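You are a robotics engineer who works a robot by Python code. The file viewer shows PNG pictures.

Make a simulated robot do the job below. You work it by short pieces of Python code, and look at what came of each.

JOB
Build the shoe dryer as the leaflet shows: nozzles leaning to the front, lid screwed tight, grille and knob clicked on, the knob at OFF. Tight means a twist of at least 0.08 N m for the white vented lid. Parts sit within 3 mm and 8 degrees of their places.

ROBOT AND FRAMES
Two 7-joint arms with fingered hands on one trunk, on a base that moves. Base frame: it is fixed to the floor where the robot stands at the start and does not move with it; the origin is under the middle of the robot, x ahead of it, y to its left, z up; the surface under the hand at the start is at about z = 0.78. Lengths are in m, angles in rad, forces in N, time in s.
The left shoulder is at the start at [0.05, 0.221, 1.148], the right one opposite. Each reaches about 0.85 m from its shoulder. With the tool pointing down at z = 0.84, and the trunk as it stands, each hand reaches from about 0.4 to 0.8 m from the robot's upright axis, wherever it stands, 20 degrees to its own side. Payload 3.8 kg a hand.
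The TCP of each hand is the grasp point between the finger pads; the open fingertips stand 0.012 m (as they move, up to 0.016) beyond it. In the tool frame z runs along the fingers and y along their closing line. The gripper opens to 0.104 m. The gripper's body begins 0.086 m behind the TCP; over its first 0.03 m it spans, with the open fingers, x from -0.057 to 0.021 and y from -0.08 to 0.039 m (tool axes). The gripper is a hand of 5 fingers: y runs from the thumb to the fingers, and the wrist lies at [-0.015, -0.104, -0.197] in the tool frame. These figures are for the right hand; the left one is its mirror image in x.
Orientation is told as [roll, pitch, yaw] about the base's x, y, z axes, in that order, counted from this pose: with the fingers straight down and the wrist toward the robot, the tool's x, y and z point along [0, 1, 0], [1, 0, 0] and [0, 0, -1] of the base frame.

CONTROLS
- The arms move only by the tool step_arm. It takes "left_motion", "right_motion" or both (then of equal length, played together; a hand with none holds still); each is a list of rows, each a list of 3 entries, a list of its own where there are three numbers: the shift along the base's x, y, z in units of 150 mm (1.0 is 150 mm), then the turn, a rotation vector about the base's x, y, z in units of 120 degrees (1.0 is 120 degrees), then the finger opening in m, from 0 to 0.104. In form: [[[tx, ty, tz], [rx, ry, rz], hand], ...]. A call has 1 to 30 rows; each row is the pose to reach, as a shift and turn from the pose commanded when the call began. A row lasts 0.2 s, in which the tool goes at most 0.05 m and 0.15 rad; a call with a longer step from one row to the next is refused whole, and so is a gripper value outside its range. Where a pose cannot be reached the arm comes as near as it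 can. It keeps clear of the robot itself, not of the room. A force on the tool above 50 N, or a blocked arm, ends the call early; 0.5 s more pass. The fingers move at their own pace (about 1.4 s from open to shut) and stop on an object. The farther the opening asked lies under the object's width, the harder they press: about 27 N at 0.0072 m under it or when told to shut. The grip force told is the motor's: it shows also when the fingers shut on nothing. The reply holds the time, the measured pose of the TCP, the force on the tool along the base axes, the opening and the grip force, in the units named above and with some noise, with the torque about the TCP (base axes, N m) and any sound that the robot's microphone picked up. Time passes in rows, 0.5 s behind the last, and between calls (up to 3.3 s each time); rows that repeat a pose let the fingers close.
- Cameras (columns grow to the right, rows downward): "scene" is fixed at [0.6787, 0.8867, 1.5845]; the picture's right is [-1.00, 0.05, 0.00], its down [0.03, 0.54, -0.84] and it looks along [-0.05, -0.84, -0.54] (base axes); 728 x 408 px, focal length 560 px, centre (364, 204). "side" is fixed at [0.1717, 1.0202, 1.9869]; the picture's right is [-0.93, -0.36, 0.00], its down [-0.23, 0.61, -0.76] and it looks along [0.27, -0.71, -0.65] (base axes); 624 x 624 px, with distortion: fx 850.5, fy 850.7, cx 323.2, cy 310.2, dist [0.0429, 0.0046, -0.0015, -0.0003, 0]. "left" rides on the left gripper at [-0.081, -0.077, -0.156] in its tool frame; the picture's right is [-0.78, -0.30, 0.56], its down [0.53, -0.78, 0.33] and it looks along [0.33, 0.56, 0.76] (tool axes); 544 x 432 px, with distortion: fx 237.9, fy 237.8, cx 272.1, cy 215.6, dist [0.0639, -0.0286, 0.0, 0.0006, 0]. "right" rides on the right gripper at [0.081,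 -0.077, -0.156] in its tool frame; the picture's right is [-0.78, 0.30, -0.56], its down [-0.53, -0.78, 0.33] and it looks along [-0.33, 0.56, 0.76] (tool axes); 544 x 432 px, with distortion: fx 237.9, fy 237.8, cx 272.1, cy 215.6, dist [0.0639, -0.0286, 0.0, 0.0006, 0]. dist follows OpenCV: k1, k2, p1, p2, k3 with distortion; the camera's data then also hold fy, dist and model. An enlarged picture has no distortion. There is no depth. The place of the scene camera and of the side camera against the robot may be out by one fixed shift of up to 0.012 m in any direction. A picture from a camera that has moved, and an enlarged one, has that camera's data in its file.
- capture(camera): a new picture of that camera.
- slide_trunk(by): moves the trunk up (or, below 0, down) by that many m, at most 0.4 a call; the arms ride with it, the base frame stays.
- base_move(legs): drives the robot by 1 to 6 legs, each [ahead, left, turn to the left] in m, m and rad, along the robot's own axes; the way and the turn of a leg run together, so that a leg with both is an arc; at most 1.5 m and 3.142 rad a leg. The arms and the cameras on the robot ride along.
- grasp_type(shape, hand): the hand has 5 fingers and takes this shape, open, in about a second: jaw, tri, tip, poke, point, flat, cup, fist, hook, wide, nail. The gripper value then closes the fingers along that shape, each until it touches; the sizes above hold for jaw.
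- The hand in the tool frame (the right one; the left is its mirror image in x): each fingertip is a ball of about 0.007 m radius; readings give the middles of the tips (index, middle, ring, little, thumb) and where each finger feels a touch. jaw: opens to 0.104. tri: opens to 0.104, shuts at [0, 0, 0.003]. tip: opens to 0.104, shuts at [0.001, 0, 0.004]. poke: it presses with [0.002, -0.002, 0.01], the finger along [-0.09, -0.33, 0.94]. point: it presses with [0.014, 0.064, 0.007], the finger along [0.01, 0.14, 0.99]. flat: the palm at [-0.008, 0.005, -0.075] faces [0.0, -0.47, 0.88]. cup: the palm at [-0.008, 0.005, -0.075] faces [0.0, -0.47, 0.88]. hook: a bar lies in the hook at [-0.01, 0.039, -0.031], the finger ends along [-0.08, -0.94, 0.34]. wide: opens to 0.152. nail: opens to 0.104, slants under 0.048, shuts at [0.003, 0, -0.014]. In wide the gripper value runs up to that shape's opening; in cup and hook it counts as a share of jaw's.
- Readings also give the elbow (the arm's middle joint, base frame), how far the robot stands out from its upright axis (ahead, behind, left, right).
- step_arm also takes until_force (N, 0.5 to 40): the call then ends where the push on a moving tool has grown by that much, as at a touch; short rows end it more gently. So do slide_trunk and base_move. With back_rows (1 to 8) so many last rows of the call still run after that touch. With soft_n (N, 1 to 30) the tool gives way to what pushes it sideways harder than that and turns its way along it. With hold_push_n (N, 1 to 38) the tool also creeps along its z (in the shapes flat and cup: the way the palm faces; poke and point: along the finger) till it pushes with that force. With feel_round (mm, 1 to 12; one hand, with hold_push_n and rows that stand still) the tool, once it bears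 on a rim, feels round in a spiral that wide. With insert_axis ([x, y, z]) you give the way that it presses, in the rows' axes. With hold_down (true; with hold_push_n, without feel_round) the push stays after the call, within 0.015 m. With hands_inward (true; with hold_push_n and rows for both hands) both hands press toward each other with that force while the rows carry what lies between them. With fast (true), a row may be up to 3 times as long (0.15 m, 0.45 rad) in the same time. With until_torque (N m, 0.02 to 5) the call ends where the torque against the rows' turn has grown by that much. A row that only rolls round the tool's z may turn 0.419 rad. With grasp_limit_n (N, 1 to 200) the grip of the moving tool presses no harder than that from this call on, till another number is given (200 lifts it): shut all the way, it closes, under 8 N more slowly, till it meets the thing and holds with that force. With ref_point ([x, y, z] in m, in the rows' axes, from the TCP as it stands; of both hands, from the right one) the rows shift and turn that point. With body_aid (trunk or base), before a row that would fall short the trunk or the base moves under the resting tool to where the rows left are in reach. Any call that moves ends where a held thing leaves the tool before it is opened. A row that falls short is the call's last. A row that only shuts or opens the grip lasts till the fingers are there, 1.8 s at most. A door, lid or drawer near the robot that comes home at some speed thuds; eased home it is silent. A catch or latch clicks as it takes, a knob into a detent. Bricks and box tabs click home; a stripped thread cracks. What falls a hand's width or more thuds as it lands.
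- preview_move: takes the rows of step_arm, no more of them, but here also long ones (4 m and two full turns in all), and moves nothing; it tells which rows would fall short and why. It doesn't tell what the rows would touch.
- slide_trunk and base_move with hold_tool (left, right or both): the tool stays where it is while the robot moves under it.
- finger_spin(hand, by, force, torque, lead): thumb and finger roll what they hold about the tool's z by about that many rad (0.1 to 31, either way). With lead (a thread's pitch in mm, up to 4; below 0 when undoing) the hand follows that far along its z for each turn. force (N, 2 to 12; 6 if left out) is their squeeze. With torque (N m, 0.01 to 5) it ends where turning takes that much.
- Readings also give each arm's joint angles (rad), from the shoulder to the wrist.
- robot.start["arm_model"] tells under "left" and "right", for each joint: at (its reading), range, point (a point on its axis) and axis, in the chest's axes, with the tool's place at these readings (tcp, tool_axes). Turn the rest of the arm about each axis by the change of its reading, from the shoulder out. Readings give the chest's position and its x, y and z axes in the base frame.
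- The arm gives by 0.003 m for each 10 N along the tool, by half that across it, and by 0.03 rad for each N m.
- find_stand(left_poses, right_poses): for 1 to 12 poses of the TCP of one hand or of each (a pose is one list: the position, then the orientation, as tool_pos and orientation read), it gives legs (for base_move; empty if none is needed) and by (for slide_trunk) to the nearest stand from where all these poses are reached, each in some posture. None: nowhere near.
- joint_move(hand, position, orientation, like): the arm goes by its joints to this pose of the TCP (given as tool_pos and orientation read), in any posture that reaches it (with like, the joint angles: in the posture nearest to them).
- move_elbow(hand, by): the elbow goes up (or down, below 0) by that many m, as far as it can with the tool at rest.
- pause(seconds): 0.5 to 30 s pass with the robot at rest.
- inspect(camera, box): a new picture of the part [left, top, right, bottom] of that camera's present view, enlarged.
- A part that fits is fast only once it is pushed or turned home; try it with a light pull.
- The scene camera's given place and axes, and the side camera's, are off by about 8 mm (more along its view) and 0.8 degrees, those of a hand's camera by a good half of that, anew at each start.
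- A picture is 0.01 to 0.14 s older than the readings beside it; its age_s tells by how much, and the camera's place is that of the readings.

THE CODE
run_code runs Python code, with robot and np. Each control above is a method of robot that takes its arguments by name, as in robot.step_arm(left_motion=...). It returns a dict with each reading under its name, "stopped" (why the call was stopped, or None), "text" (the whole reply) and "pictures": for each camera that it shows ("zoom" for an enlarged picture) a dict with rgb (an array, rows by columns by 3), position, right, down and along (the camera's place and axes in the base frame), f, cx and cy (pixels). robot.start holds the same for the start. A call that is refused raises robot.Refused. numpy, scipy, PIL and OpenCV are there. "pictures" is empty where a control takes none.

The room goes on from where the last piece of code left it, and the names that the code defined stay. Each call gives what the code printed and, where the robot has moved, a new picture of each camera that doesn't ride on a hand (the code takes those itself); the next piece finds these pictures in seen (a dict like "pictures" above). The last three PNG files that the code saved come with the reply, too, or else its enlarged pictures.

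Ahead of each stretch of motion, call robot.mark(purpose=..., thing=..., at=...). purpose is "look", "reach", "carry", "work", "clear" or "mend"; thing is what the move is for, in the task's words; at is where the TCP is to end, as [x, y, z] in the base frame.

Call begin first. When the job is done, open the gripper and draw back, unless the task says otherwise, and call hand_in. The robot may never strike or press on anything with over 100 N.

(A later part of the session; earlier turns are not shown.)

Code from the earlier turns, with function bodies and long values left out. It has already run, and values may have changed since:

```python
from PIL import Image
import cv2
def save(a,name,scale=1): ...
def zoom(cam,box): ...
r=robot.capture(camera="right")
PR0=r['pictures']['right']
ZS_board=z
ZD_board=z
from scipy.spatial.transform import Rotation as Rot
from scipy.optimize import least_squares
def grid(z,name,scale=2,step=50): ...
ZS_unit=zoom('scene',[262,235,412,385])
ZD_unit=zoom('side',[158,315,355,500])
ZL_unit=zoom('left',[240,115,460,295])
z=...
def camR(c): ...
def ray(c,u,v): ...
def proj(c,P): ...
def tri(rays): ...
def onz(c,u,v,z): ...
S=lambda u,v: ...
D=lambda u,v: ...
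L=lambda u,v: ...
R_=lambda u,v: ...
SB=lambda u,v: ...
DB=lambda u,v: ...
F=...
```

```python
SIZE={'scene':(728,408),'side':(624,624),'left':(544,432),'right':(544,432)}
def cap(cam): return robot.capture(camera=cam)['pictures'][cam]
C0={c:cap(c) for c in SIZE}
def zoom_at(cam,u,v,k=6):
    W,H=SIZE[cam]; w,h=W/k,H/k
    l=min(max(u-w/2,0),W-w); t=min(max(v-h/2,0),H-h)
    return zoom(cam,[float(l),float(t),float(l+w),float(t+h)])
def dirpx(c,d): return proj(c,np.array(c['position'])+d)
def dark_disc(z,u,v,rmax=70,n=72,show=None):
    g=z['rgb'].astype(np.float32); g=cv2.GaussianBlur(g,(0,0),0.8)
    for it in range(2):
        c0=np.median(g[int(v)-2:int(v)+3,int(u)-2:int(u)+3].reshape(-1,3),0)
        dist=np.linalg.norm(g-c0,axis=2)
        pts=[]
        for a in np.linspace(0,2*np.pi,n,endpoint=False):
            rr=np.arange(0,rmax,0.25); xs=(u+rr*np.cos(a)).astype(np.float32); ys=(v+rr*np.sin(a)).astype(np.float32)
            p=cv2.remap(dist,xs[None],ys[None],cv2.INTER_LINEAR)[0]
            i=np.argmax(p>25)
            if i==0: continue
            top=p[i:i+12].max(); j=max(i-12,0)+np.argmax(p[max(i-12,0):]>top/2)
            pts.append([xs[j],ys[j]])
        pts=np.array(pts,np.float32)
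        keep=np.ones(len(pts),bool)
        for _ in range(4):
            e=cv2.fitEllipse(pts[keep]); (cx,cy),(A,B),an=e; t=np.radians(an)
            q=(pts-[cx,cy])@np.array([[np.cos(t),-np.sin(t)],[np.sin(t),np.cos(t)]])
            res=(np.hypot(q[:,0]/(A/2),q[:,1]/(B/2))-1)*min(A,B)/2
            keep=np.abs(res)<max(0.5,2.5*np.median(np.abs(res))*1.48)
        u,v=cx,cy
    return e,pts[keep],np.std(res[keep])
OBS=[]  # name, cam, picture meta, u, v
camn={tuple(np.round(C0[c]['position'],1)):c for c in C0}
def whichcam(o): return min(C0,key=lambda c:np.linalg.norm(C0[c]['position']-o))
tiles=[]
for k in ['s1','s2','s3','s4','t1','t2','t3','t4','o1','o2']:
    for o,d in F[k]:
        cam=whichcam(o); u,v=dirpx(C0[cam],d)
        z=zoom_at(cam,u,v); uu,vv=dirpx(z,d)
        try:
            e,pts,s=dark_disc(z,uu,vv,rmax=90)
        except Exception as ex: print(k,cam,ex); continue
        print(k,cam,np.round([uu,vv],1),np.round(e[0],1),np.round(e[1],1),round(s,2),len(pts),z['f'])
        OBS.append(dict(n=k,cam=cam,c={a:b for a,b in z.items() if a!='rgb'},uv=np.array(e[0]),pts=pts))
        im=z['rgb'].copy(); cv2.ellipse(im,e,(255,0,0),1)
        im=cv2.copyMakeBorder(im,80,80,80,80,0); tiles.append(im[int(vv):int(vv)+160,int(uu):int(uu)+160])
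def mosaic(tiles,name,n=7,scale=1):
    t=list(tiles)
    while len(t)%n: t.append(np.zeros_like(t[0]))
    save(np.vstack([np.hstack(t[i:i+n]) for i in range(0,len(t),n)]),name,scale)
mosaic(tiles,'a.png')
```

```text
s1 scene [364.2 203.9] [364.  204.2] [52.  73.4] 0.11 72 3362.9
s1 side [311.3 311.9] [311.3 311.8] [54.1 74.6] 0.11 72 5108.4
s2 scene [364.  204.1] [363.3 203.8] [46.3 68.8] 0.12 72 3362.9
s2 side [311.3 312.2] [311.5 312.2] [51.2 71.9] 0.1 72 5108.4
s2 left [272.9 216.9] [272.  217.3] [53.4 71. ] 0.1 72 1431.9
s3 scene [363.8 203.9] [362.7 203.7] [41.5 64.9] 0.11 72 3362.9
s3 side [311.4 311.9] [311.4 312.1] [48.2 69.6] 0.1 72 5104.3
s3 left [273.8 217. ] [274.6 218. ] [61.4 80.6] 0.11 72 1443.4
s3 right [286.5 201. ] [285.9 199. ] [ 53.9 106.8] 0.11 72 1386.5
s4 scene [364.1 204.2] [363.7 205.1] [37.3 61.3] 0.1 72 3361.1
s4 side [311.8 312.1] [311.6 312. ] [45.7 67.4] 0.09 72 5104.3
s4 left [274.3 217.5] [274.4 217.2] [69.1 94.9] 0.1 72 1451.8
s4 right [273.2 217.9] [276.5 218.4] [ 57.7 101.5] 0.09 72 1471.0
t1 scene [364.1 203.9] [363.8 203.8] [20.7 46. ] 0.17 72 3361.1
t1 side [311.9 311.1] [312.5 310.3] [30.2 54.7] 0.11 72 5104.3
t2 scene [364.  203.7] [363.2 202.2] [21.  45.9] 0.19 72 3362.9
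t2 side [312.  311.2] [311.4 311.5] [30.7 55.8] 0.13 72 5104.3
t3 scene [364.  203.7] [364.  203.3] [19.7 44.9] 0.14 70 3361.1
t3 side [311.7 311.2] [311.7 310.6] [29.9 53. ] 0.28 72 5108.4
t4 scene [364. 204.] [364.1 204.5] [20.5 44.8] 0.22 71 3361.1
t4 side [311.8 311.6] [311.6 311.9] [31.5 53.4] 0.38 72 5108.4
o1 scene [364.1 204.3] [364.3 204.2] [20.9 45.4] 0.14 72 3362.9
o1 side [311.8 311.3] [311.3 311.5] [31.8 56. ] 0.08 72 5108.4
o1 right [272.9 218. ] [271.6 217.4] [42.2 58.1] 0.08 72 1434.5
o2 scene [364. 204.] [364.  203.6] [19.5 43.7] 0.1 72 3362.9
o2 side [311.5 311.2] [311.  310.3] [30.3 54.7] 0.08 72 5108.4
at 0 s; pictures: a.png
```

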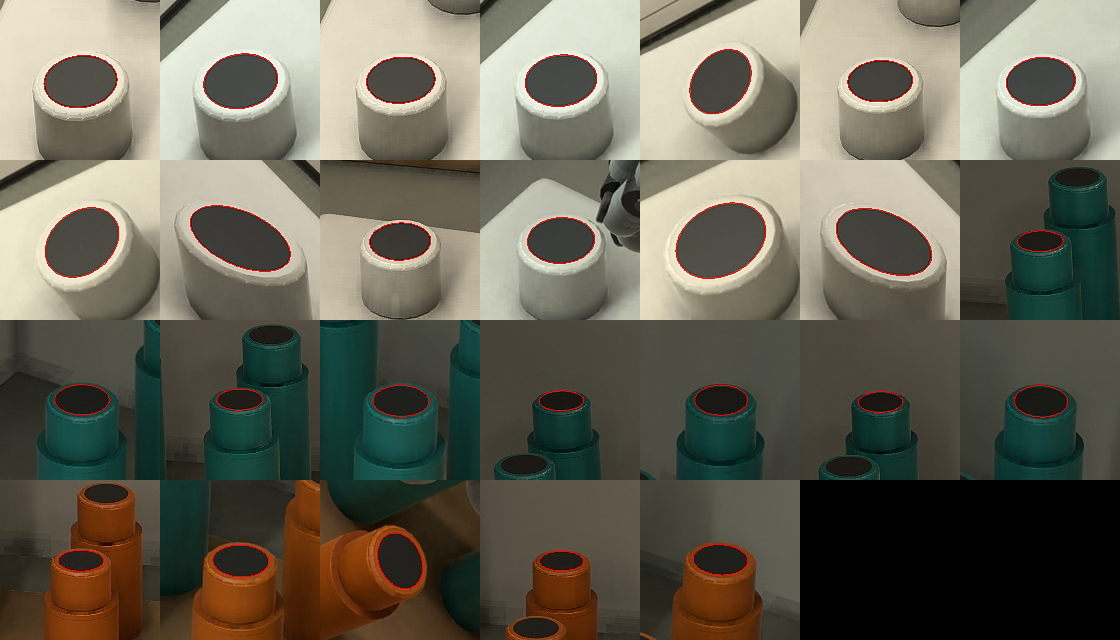

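```python
R0=np.array([[0,1,0],[1,0,0],[0,0,-1]],float).T
def toolR(o): return Rot.from_euler('xyz',o).as_matrix()@R0
st=robot.start
def tipsW(st,h): return np.array(st[h+'_tool_pos'])+np.array(st[h+'_fingertips'])@toolR(st[h+'_orientation']).T
def drawballs(z,P,r=0.007,col=(255,0,0)):
    im=z['rgb'].copy()
    for p in P:
        uv=proj(z,p); d=(p-z['position'])@z['along']
        cv2.circle(im,(int(uv[0]),int(uv[1])),int(z['f']*r/d),col,1)
    return im
T=[]
for h in ['right','left']:
    P=tipsW(st,h)
    for p in (P[0],P[4]):
        z=zoom_at(h,*proj(C0[h],p),k=5); T.append(drawballs(z,P))
mosaic(T,'a.png',2)
T=[]
for h in ['right','left']:
    P=tipsW(st,h)
    z=zoom_at('scene',*proj(C0['scene'],P.mean(0)),k=6); T.append(drawballs(z,P))
mosaic(T,'b.png',1,1.5)
T=[]
for h in ['right','left']:
    P=tipsW(st,h)
    z=zoom_at('side',*proj(C0['side'],(P[0]+P[4])/2),k=6); T.append(drawballs(z,P))
mosaic(T,'c.png',2)
```

```text
at 0 s; pictures: a.png, b.png, c.png
```

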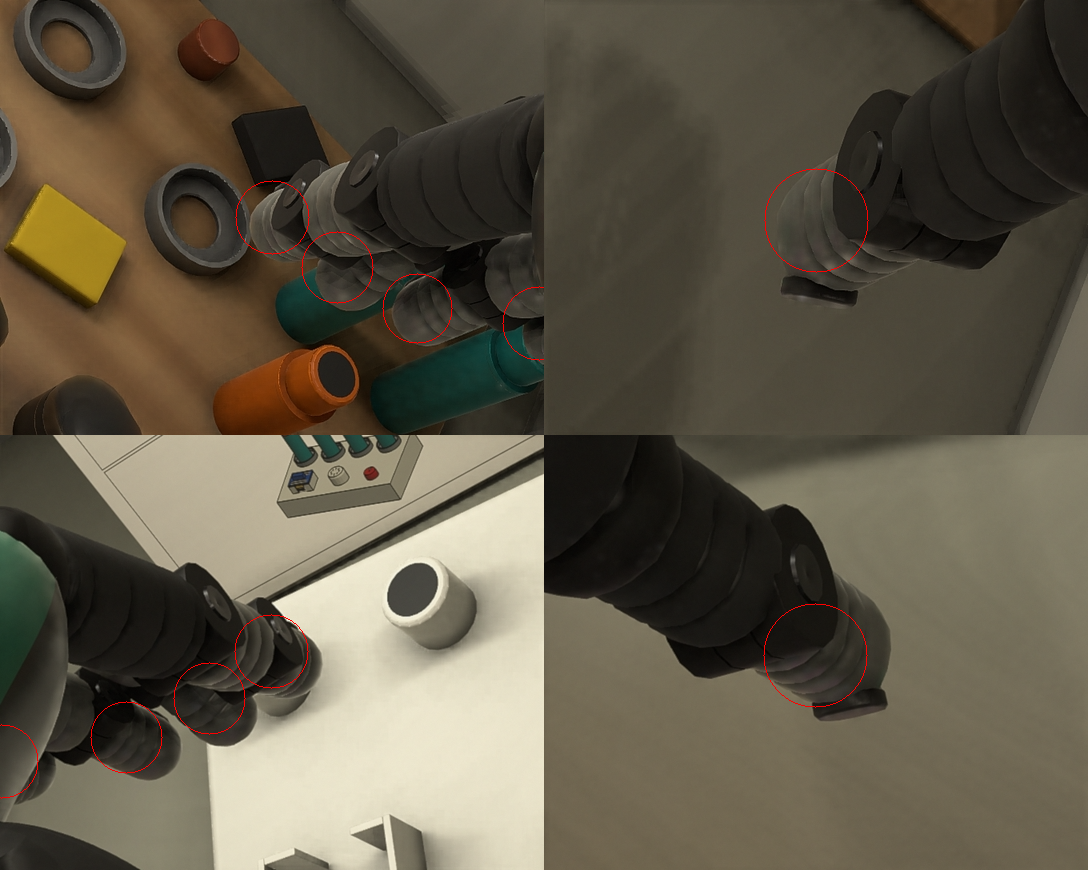

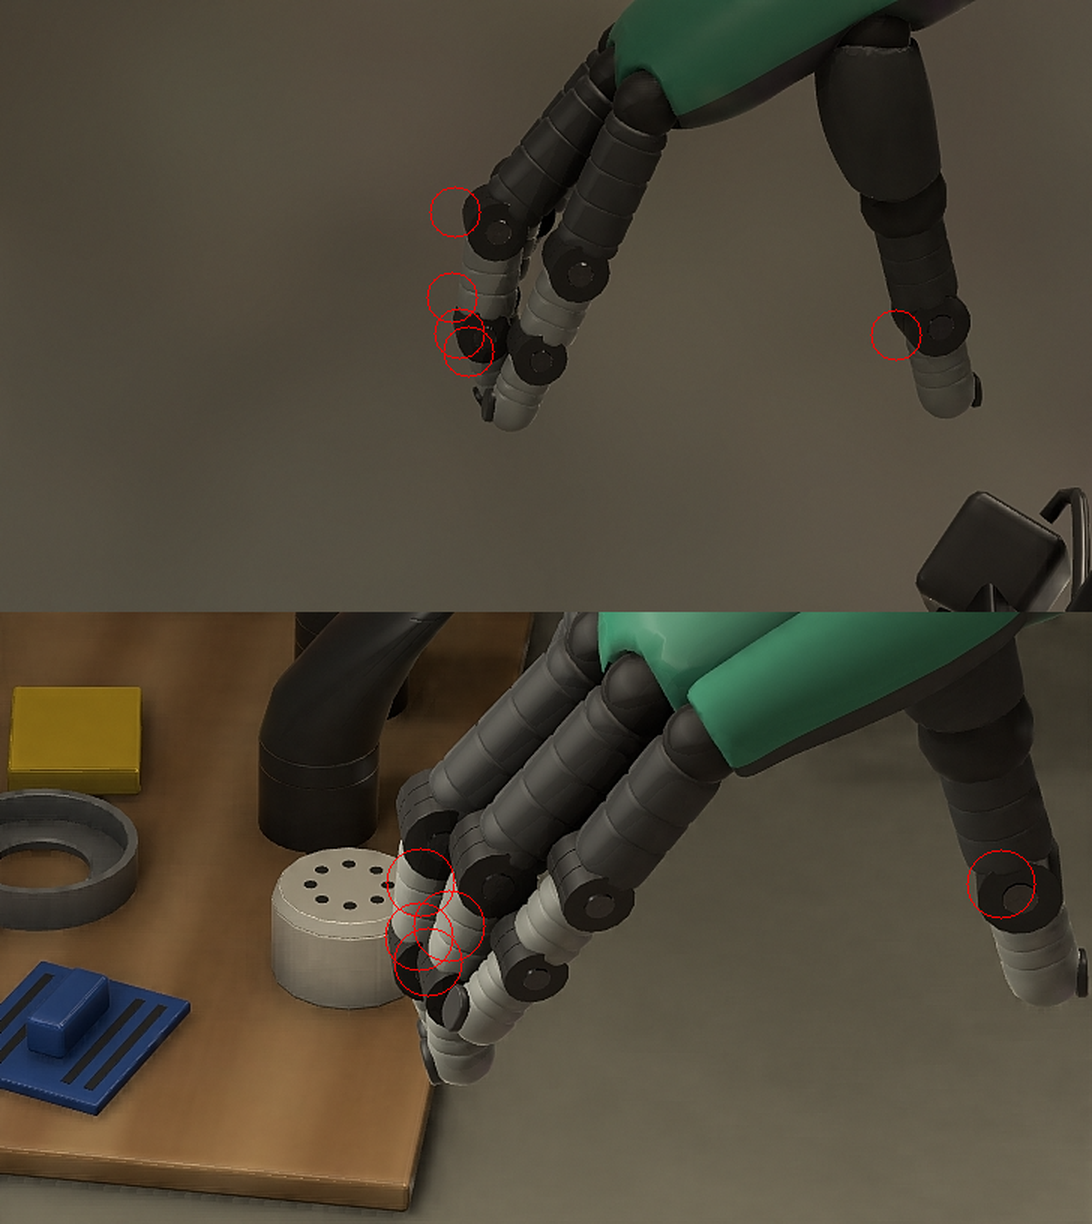

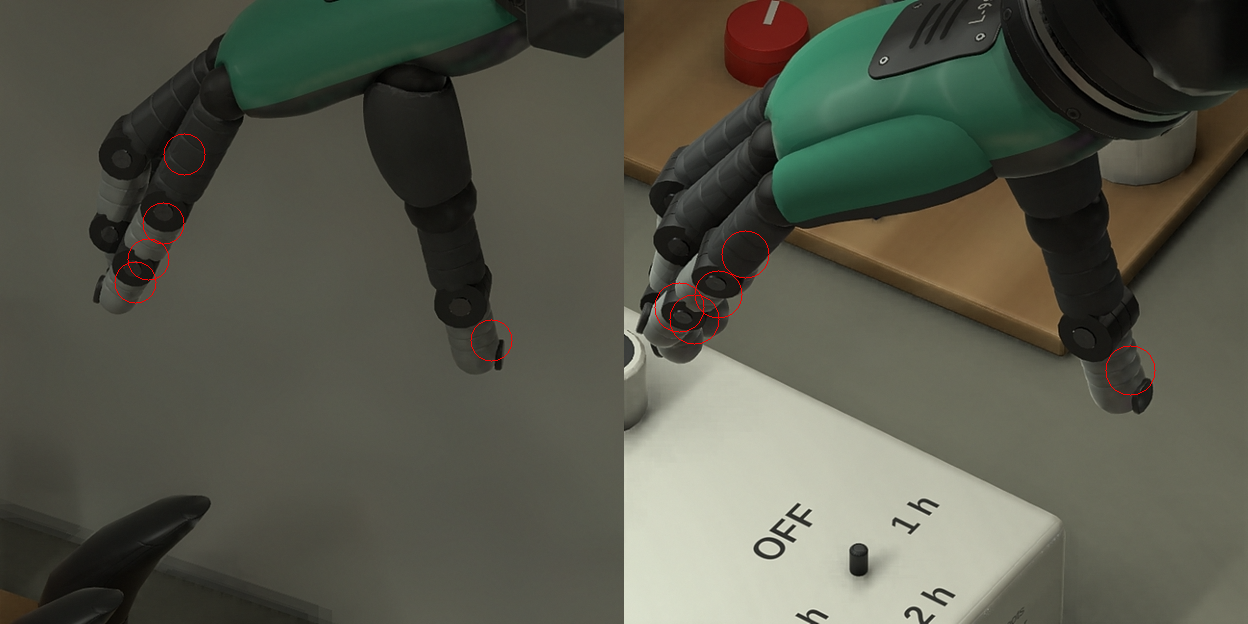

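```python
for i in range(4):
    r=robot.capture(camera='right'); c=r['pictures']['right']; print(c['position'],c['along'],c['right'],list(r.keys()) if i==0 else '')
print([ (o['c']['position'],o['c']['along']) for o in OBS if o['cam'] in('right','left')])
FT={}
for h in ['right','left']:
    P=tipsW(st,h)
    for i in (0,4): FT[h,h,i]=zoom_at(h,*proj(C0[h],P[i]),k=5)
    FT['scene',h]=zoom_at('scene',*proj(C0['scene'],P.mean(0)),k=6)
    FT['side',h]=zoom_at('side',*proj(C0['side'],(P[0]+P[4])/2),k=6)
ZR_a=zoom('right',[150,130,270,225]);grid(ZR_a,'a.png',2)
ZS_a=zoom('scene',[275,168,396,236]);grid(ZS_a,'b.png',2)
ZR_b=zoom('right',[185,195,305,290]);grid(ZR_b,'c.png',2)
```

```text
[ 0.3683 -0.3328  1.2642] [ 0.5547 -0.3339 -0.7621] [ 0.2967 -0.7763  0.5561] ['stopped', 'text', 'taken', 'pictures']
[ 0.3683 -0.3328  1.2642] [ 0.5547 -0.3339 -0.7621] [ 0.2967 -0.7763  0.5561] 
[ 0.3683 -0.3328  1.2642] [ 0.5547 -0.3339 -0.7621] [ 0.2967 -0.7763  0.5561] 
[ 0.3683 -0.3328  1.2642] [ 0.5547 -0.3339 -0.7621] [ 0.2967 -0.7763  0.5561] 
[(array([ 0.4634, -0.0448,  1.1914]), array([ 0.5555,  0.3356, -0.7608])), (array([ 0.4634, -0.0448,  1.1914]), array([ 0.5555,  0.3356, -0.7608])), (array([ 0.3683, -0.3328,  1.2642]), array([ 0.5547, -0.3339, -0.7621])), (array([ 0.4634, -0.0448,  1.1914]), array([ 0.5555,  0.3356, -0.7608])), (array([ 0.3683, -0.3328,  1.2642]), array([ 0.5547, -0.3339, -0.7621])), (array([ 0.3683, -0.3328,  1.2642]), array([ 0.5547, -0.3339, -0.7621]))]
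at 0 s; pictures: a.png, b.png, c.png
```

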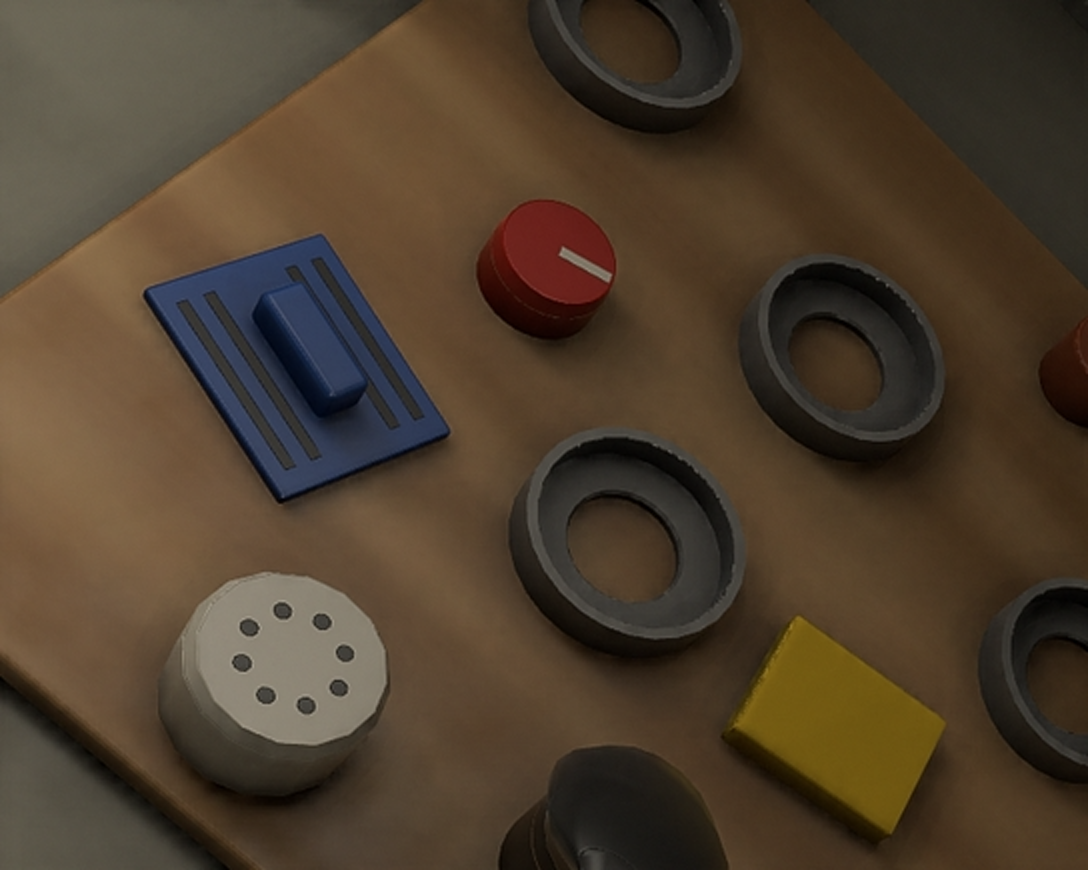

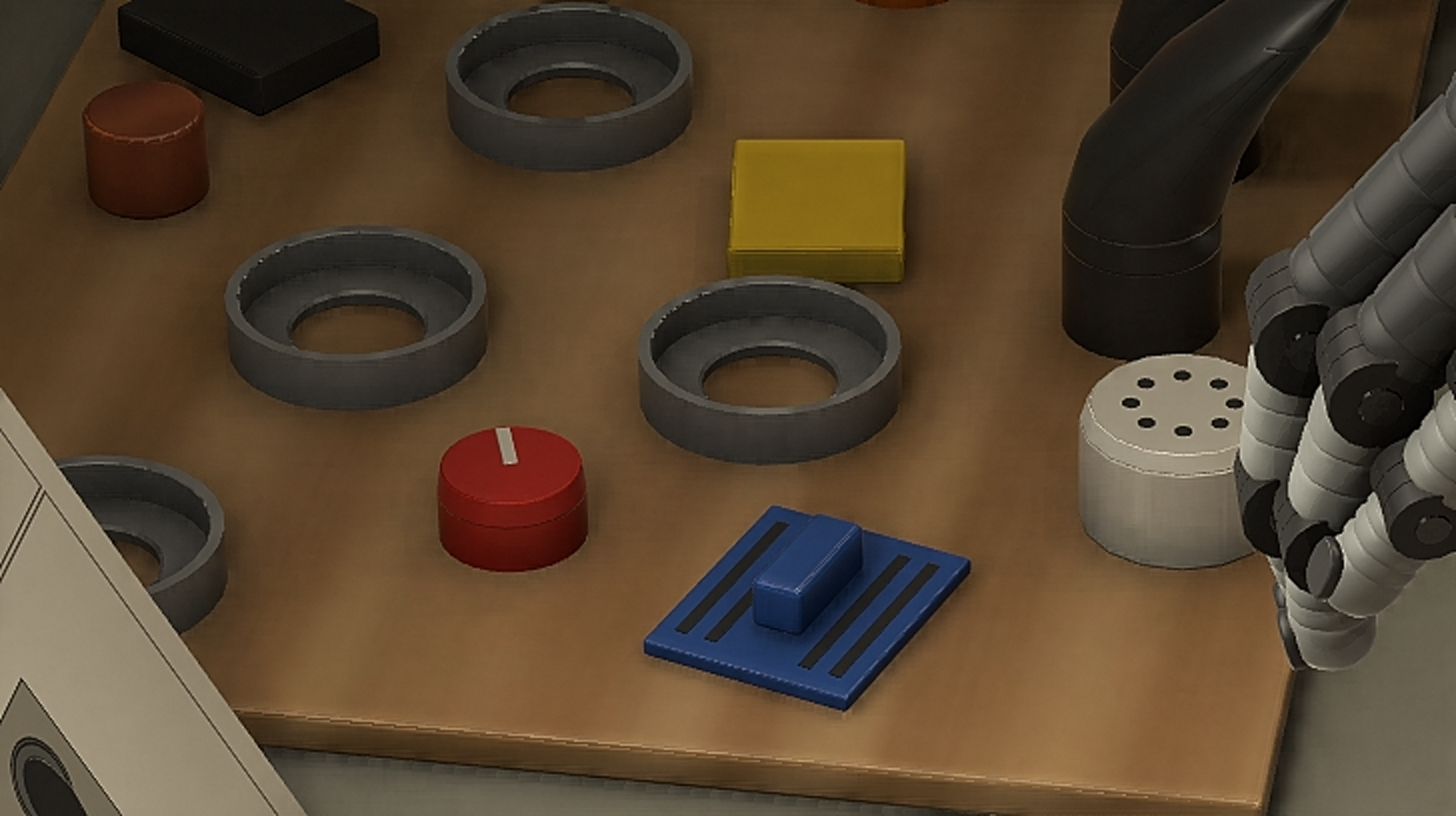

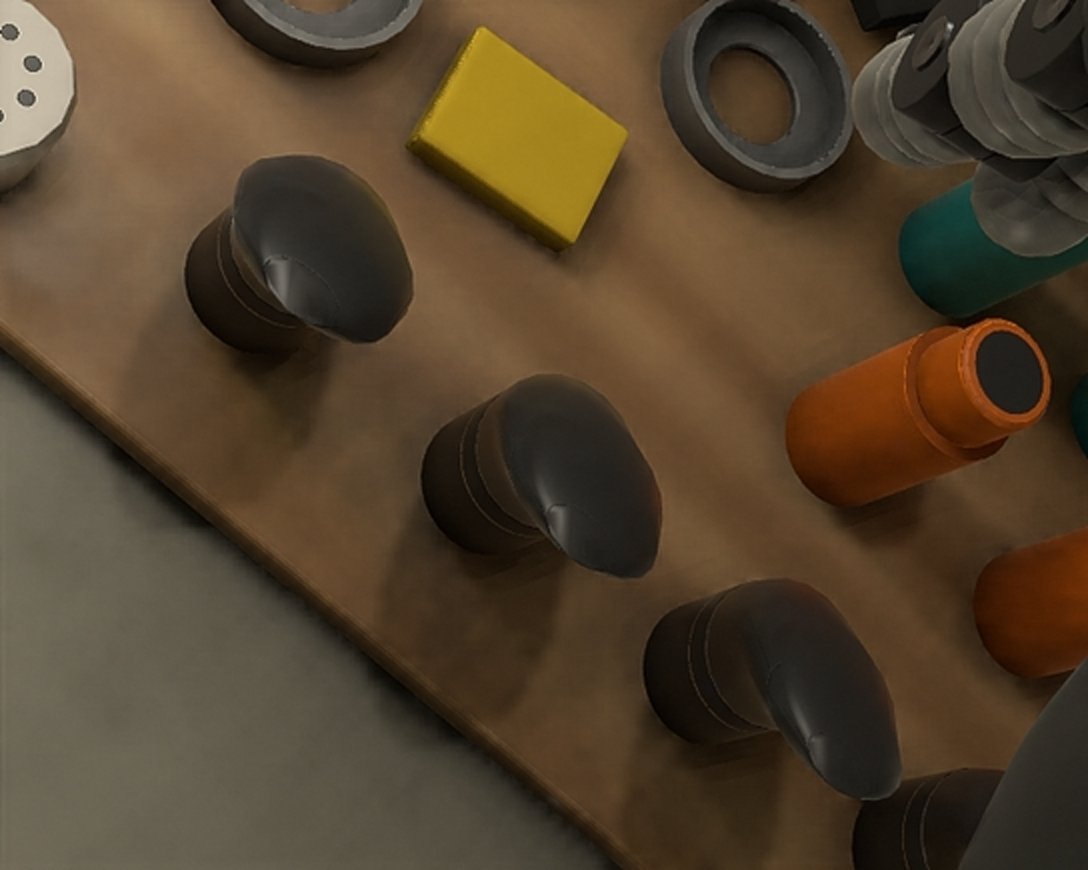

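```python
def meta(z): return {a:b for a,b in z.items() if a!='rgb'}
def addobs(n,cam,z,u,v,s=1,sig=1.0): 
    OBS.append(dict(n=n,cam=cam,c=meta(z),uv=np.array([(u+.5)/s-.5,(v+.5)/s-.5]),sig=sig))
addobs('lid','right',ZR_a,293.75,657.75,2,.5);addobs('lid','scene',ZS_a,1183,403.1,2,.5)
addobs('km','right',ZR_a,561,253,2);addobs('km','scene',ZS_a,511,463,2);addobs('km','side',ZD_board,346,749,1.8)
addobs('km2','right',ZR_a,611,278,2);addobs('km2','scene',ZS_a,503,429,2);addobs('km2','side',ZD_board,352,728,1.8)
for n,a,b in [('g1',(183,302),(836,675)),('g2',(289,468),(933,565)),('g3',(318,259),(681,631)),('g4',(418,419),(781,522))]:
    addobs(n,'right',ZR_a,*a,2);addobs(n,'scene',ZS_a,*b,2)
for n,a,b,c in [('well',(913,293),(797,570),(453,582)),('shaft',(971,148),(993,402),(743,509)),('trA',(803,398),(579,661),(238,571)),('trB',(943,417),(712,733),(252,700)),('trC',(910,537),(583,856),(122,735)),('trD',(766,515),(446,783),(116,612))]:
    addobs(n,'scene',ZS_unit,*a,2,1.2);addobs(n,'side',ZD_unit,*b,2,1.2);addobs(n,'left',ZL_unit,*c,2,1.2)
KNOWN={}
PR=tipsW(st,'right');PL=tipsW(st,'left')
KNOWN.update(ri=(PR[0],.001),rt=(PR[4],.001),li=(PL[0],.001),lt=(PL[4],.001))
addobs('ri','scene',FT['scene','right'],514,409,1.5,2);addobs('rt','scene',FT['scene','right'],945,393,1.5,2);addobs('lt','scene',FT['scene','left'],1042,360,1.5,2)
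addobs('ri','side',FT['side','right'],116,296,1,2);addobs('rt','side',FT['side','right'],475,353,1,2);addobs('lt','side',FT['side','left'],493,388,1,2)
addobs('ri','right',FT['right','right',0],283,226,1,5);addobs('rt','right',FT['right','right',4],289,233,1,6)
addobs('li','left',FT['left','left',0],286,226,1,5);addobs('lt','left',FT['left','left',4],291,221,1,6)
CAMS=['scene','side','left','right']
CORR={c:np.zeros(6) for c in CAMS}
def fix(c,cam,x=None):
    x=CORR[cam] if x is None else x
    Rc=camR(c); R2=Rc@Rot.from_rotvec(x[3:6]).as_matrix(); d=dict(c)
    d['position']=np.array(c['position'])+Rc@x[:3]; d['right'],d['down'],d['along']=R2.T
    return d
PTS={}
def bundle(verbose=True):
    names=sorted({o['n'] for o in OBS})
    for n in names:
        if n not in PTS:
            PTS[n]=KNOWN[n][0] if n in KNOWN else tri([ray(fix(o['c'],o['cam']),*o['uv']) for o in OBS if o['n']==n])[0]
    x0=np.concatenate([CORR[c] for c in CAMS]+[PTS[n] for n in names]); ix={n:24+3*i for i,n in enumerate(names)}
    def res(x):
        r=[]
        for o in OBS:
            i=CAMS.index(o['cam']); c=fix(o['c'],o['cam'],x[6*i:6*i+6])
            r+=list((proj(c,x[ix[o['n']]:ix[o['n']]+3])-o['uv'])/o.get('sig',0.4))
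        for i,c in enumerate(CAMS):
            s=[.01,.01,.014,.01,.01,.01] if i<2 else [.003,.003,.004,.005,.005,.005]
            r+=list(x[6*i:6*i+6]/s)
        for n,(p,s) in KNOWN.items():
            if n in ix: r+=list((x[ix[n]:ix[n]+3]-p)/s)
        for g in (['s1','s2','s3','s4'],['t1','t2','t3','t4'],['o1','o2'],['g1','g2','g3','g4'],['trA','trB','trC','trD']):
            z=np.array([x[ix[n]+2] for n in g]); r+=list((z-z.mean())/0.0002)
        s=np.array([x[ix[n]:ix[n]+3] for n in ['s1','s2','s3','s4']])
        r+=list((s[0]-2*s[1]+s[2])/.0002)+list((s[1]-2*s[2]+s[3])/.0002)
        return np.array(r)
    sol=least_squares(res,x0,loss='soft_l1',f_scale=2,x_scale=0.001); x=sol.x
    for i,c in enumerate(CAMS): CORR[c]=x[6*i:6*i+6]
    cov=np.linalg.inv(sol.jac.T@sol.jac); sd=np.sqrt(np.diag(cov))
    for n in names: PTS[n]=x[ix[n]:ix[n]+3]
    if verbose:
        for c in CAMS: print(c,CORR[c])
        for n in names: print(n,PTS[n],sd[ix[n]:ix[n]+3]*1000)
        r=res(x); print('rms',np.sqrt(np.mean(r**2)),[(o['n'],o['cam'],np.round(r[2*i:2*i+2],1)) for i,o in enumerate(OBS) if np.abs(r[2*i:2*i+2]).max()>2])
bundle()
```

```text
scene [ 0.0008 -0.0134  0.0101  0.0023 -0.0072 -0.0079]
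side [ 0.0001 -0.0021 -0.      0.0015  0.0028  0.0018]
left [-0.0021 -0.0009 -0.005   0.0044 -0.0012  0.0023]
right [-0.0015 -0.0022 -0.0018 -0.0011 -0.0017 -0.0008]
g1 [ 0.6737 -0.2723  0.7929] [1.3088 1.0311 1.6394]
g2 [ 0.6522 -0.3122  0.7929] [1.2676 1.0543 1.6404]
g3 [ 0.7058 -0.2897  0.7929] [1.3988 1.0821 1.6473]
g4 [ 0.6841 -0.3296  0.7929] [1.3622 1.1219 1.6481]
km [ 0.7416 -0.3352  0.806 ] [1.4833 1.1823 1.7629]
km2 [ 0.7439 -0.3486  0.8062] [1.5016 1.2154 1.7823]
li [0.601  0.0298 1.0324] [0.897  0.8487 0.9168]
lid [ 0.5982 -0.3363  0.8169] [1.1014 0.9774 1.4796]
lt [0.4831 0.0371 1.0318] [0.7687 0.8345 0.8679]
o1 [ 0.6525 -0.5796  0.8636] [1.3803 1.7164 1.7488]
o2 [ 0.6381 -0.6534  0.8636] [1.4416 1.9219 1.7679]
ri [ 0.5037 -0.4096  1.1039] [0.732  0.8436 0.7491]
rt [ 0.386  -0.4164  1.1042] [0.7354 0.8657 0.7707]
s1 [0.7593 0.1242 0.8585] [1.559  1.364  1.4073]
s2 [0.7406 0.0504 0.8585] [1.4368 1.2013 1.3923]
s3 [ 0.722  -0.0235  0.8585] [1.3309 1.0719 1.3804]
s4 [ 0.7034 -0.0973  0.8585] [1.2399 0.9828 1.3613]
shaft [ 0.5974 -0.0563  0.8437] [1.1639 1.1063 1.5961]
t1 [ 0.8003 -0.6088  0.8991] [1.7564 2.046  1.8633]
t2 [ 0.7263 -0.594   0.899 ] [1.5277 1.9389 1.8383]
t3 [ 0.7858 -0.6826  0.8991] [1.7857 2.2046 1.8758]
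t4 [ 0.7119 -0.6678  0.8991] [1.5726 2.1012 1.8523]
trA [0.6652 0.094  0.8567] [1.399  1.3631 1.4028]
trB [0.6186 0.106  0.8567] [1.2763 1.3603 1.4027]
trC [0.6332 0.1598 0.8567] [1.3605 1.4854 1.4032]
trD [0.6797 0.1482 0.8566] [1.4556 1.4994 1.4052]
well [0.6246 0.0293 0.845 ] [1.2609 1.2235 1.5849]
rms 0.3827261422493471 []
at 0 s; pictures: none, as the robot has not moved
```

```python
def Z(cam,P,k=6):
    c=cap(cam); z=zoom_at(cam,*proj(fix(c,cam),P),k=k); f=fix(z,cam); f['raw']=meta(z); f['cam']=cam; return f
def circ(c,r,n=72,ax=None):
    a=np.linspace(0,2*np.pi,n); 
    P=np.stack([r*np.cos(a),r*np.sin(a),0*a],1)
    if ax is not None: P=P@ax.T
    return np.array(c)+P
def draw(z,polys,s=2,gain=1.0,cols=None,crop=None):
    im=cv2.resize(z['rgb'],None,fx=s,fy=s,interpolation=cv2.INTER_CUBIC)
    if gain!=1: im=(255*(im/255.)**(1/gain)).astype(np.uint8)
    for i,P in enumerate(polys):
        uv=(np.atleast_2d(proj(z,P))+.5)*s-.5
        col=cols[i] if cols else (255,0,255)
        if len(uv)==1: cv2.drawMarker(im,tuple(int(a) for a in np.round(uv[0])),col,cv2.MARKER_CROSS,10,1)
        else: cv2.polylines(im,[np.round(uv*16).astype(np.int32)],False,col,1,cv2.LINE_AA,4)
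    if crop is not None:
        P,w=crop; u,v=(proj(z,P)*s).astype(int); im=cv2.copyMakeBorder(im,w,w,w,w,0)[v+w-w//2:v+w+w//2,u+w-w//2:u+w+w//2]
    return im
def cyl(x,y,r,z0,z1): return [circ([x,y,z0],r),circ([x,y,z1],r)]
fS=fix(ZS_a,'scene');fR=fix(ZR_a,'right');fB=fix(ZS_board,'scene');fDB=fix(ZD_board,'side');fRb=fix(ZR_b,'right')
def T2(*a): 
    P,e=tri([ray(c,(u+.5)/s-.5,(v+.5)/s-.5) for c,u,v,s in a]); return P,np.round(e*1000,1)
print('ringA',T2((fS,356,293,2),(fR,849,349,2),(fDB,334,633,1.8)))
print('ringC',T2((fS,770,345,2),(fR,634,533,2)))
print('ringB',T2((fS,569,64,2),(fRb,768,87,2),(fDB,517,524,1.8)))
print('knob',T2((fS,511,465,2),(fR,559,251,2),(fDB,345,750,1.8)))
print('cart',T2((fS,144,110,2),(fDB,284,504,1.8)))
for a,b in [((799,619),(729,249)),((945,724),(735,141)),((890,832),(904,141)),((727,732),(904,249))]: print('yel',T2((fR,*a,2),(fS,*b,2)))
for a,b in [((144,292),(846,697)),((279,497),(971,559)),((451,431),(773,505)),((323,234),(644,641))]: print('gr',T2((fR,*a,2),(fS,*b,2)))
for a,b in [((435,374),(318,434)),((496,344),(398,415)),((561,376),(440,467)),((501,405),(361,490))]: print('blk',T2((fB,*a,2),(fDB,*b,1.8)))
print('board',T2((fB,991,759,2),(fDB,609,1028,1.8)),T2((fB,1094,277,2),(fDB,1101,477,1.8)))
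print('noz',T2((fB,1089,135,2),(fDB,1087,325,1.8)),T2((fB,1074,200,2),(fDB,1009,408,1.8)))
print('corner',T2((fB,358,188,2),(fDB,394,172,1.8)))
cS=fix(C0['scene'],'scene');cD=fix(C0['side'],'side');cR=fix(C0['right'],'right');cL=fix(C0['left'],'left')
print('leaflet',T2((cS,228,134,1),(cD,201,193,1)),T2((cS,135,250,1),(cD,47,307,1)),T2((cS,244,373,1),(cD,135,443,1)),T2((cS,300,236,1),(cD,266,317,1)))
print('table edge',onz(cD,546,256,.78),onz(cD,273,623,.78),onz(cS,486,400,.78),onz(cS,477,170,.78),onz(cR,148,402,.78))
print('led',[ (ray(cS,*p)) for p in [(8,340),(322,2)]])
n1=np.cross(ray(cS,8,340)[1],ray(cS,322,2)[1]);n2=np.cross(ray(cD,0,286)[1],ray(cD,365,35)[1]); dl=np.cross(n1,n2);dl/=np.linalg.norm(dl)
o,d=ray(cD,365,35);t=(cS['position']-o)@n1/(d@n1);print('led end',o+t*d,dl)
n1=np.cross(ray(cS,0,262)[1],ray(cS,290,5)[1])
print('shelf front top', onz(cD,404,3,(o+t*d)[2]+.01))
```

```text
ringA (array([ 0.7781, -0.4123,  0.8013]), array([0.7, 0.6, 0.3]))
ringC (array([ 0.6859, -0.387 ,  0.8016]), array([0.4, 0.4]))
ringB (array([ 0.7327, -0.5154,  0.8004]), array([0.5, 0.6, 0.3]))
knob (array([ 0.7417, -0.3345,  0.8059]), array([0.1, 0.1, 0.1]))
cart (array([ 0.8294, -0.4794,  0.8111]), array([0.4, 0.4]))
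yel (array([ 0.6951, -0.4351,  0.7975]), array([0.2, 0.2]))
yel (array([ 0.6937, -0.4835,  0.7975]), array([0.3, 0.3]))
yel (array([ 0.6547, -0.4813,  0.7983]), array([0.2, 0.2]))
yel (array([ 0.6549, -0.4322,  0.7978]), array([1., 1.]))
gr (array([ 0.6712, -0.2646,  0.7924]), array([0.4, 0.4]))
gr (array([ 0.6441, -0.3142,  0.7928]), array([0.1, 0.1]))
gr (array([ 0.6862, -0.3374,  0.7925]), array([0.1, 0.1]))
gr (array([ 0.7134, -0.287 ,  0.7925]), array([0.2, 0.2]))
blk (array([ 0.8421, -0.55  ,  0.7982]), array([0.6, 0.6]))
blk (array([ 0.8131, -0.5752,  0.8002]), array([0.1, 0.1]))
blk (array([ 0.7796, -0.5425,  0.8002]), array([0.9, 0.9]))
blk (array([ 0.8073, -0.5157,  0.7992]), array([0.3, 0.3]))
board (array([ 0.588 , -0.2288,  0.7892]), array([0.6, 0.6])) (array([ 0.5041, -0.6592,  0.7878]), array([0.1, 0.1]))
noz (array([ 0.5125, -0.6352,  0.882 ]), array([0.8, 0.8])) (array([ 0.5269, -0.5607,  0.8826]), array([0.9, 0.9]))
corner (array([ 0.9055, -0.8038,  0.7767]), array([0.2, 0.2]))
leaflet (array([ 0.9264, -0.2676,  1.0452]), array([1.5, 1.5])) (array([1.0091, 0.1449, 1.0426]), array([0.4, 0.4])) (array([0.8618, 0.176 , 0.783 ]), array([0.3, 0.3])) (array([ 0.7811, -0.2359,  0.7838]), array([2.3, 2.3]))
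table edge [ 0.2527 -0.6718  0.78  ] [0.4843 0.4105 0.78  ] [0.4364 0.2502 0.78  ] [ 0.2794 -0.5541  0.78  ] [ 0.2982 -0.4598  0.78  ]
led [(array([0.677 , 0.871 , 1.5902]), array([ 0.4975, -0.6082, -0.6185])), (array([0.677 , 0.871 , 1.5902]), array([ 0.0272, -0.974 , -0.225 ]))]
led end [ 0.6801 -0.554   1.2975] [-0.2282 -0.9732  0.0292]
shelf front top [ 0.6486 -0.7157  1.3075]
at 0 s; pictures: none, as the robot has not moved
```

```python
z1=zoom('side',[310,310,624,624]);grid(z1,'a.png',1.8)
z2=zoom('scene',[430,200,728,408]);grid(z2,'b.png',1.8)
z3=zoom('right',[0,260,330,432]);grid(z3,'c.png',1.8)
for poses in ([[0.786,-0.683,0.86,0,0,-0.45]],[[0.786,-0.683,0.86,0,0,-0.45],[0.759,0.124,0.92,0,0,0],[0.838,-0.321,0.8,0,0,-0.2],[0.829,-0.479,0.8,0,0,-0.2],[0.81,-0.545,0.8,0,0,0.79],[0.759,0.124,1.05,0,0,-0.2]]):
    print(robot.find_stand(right_poses=poses)['text'])
```

```text
legs: [[0.075, -0.3, 0.0]]
by: -0.2
legs: None
by: None
at 0 s; pictures: scene, side, a.png, b.png, c.png
```

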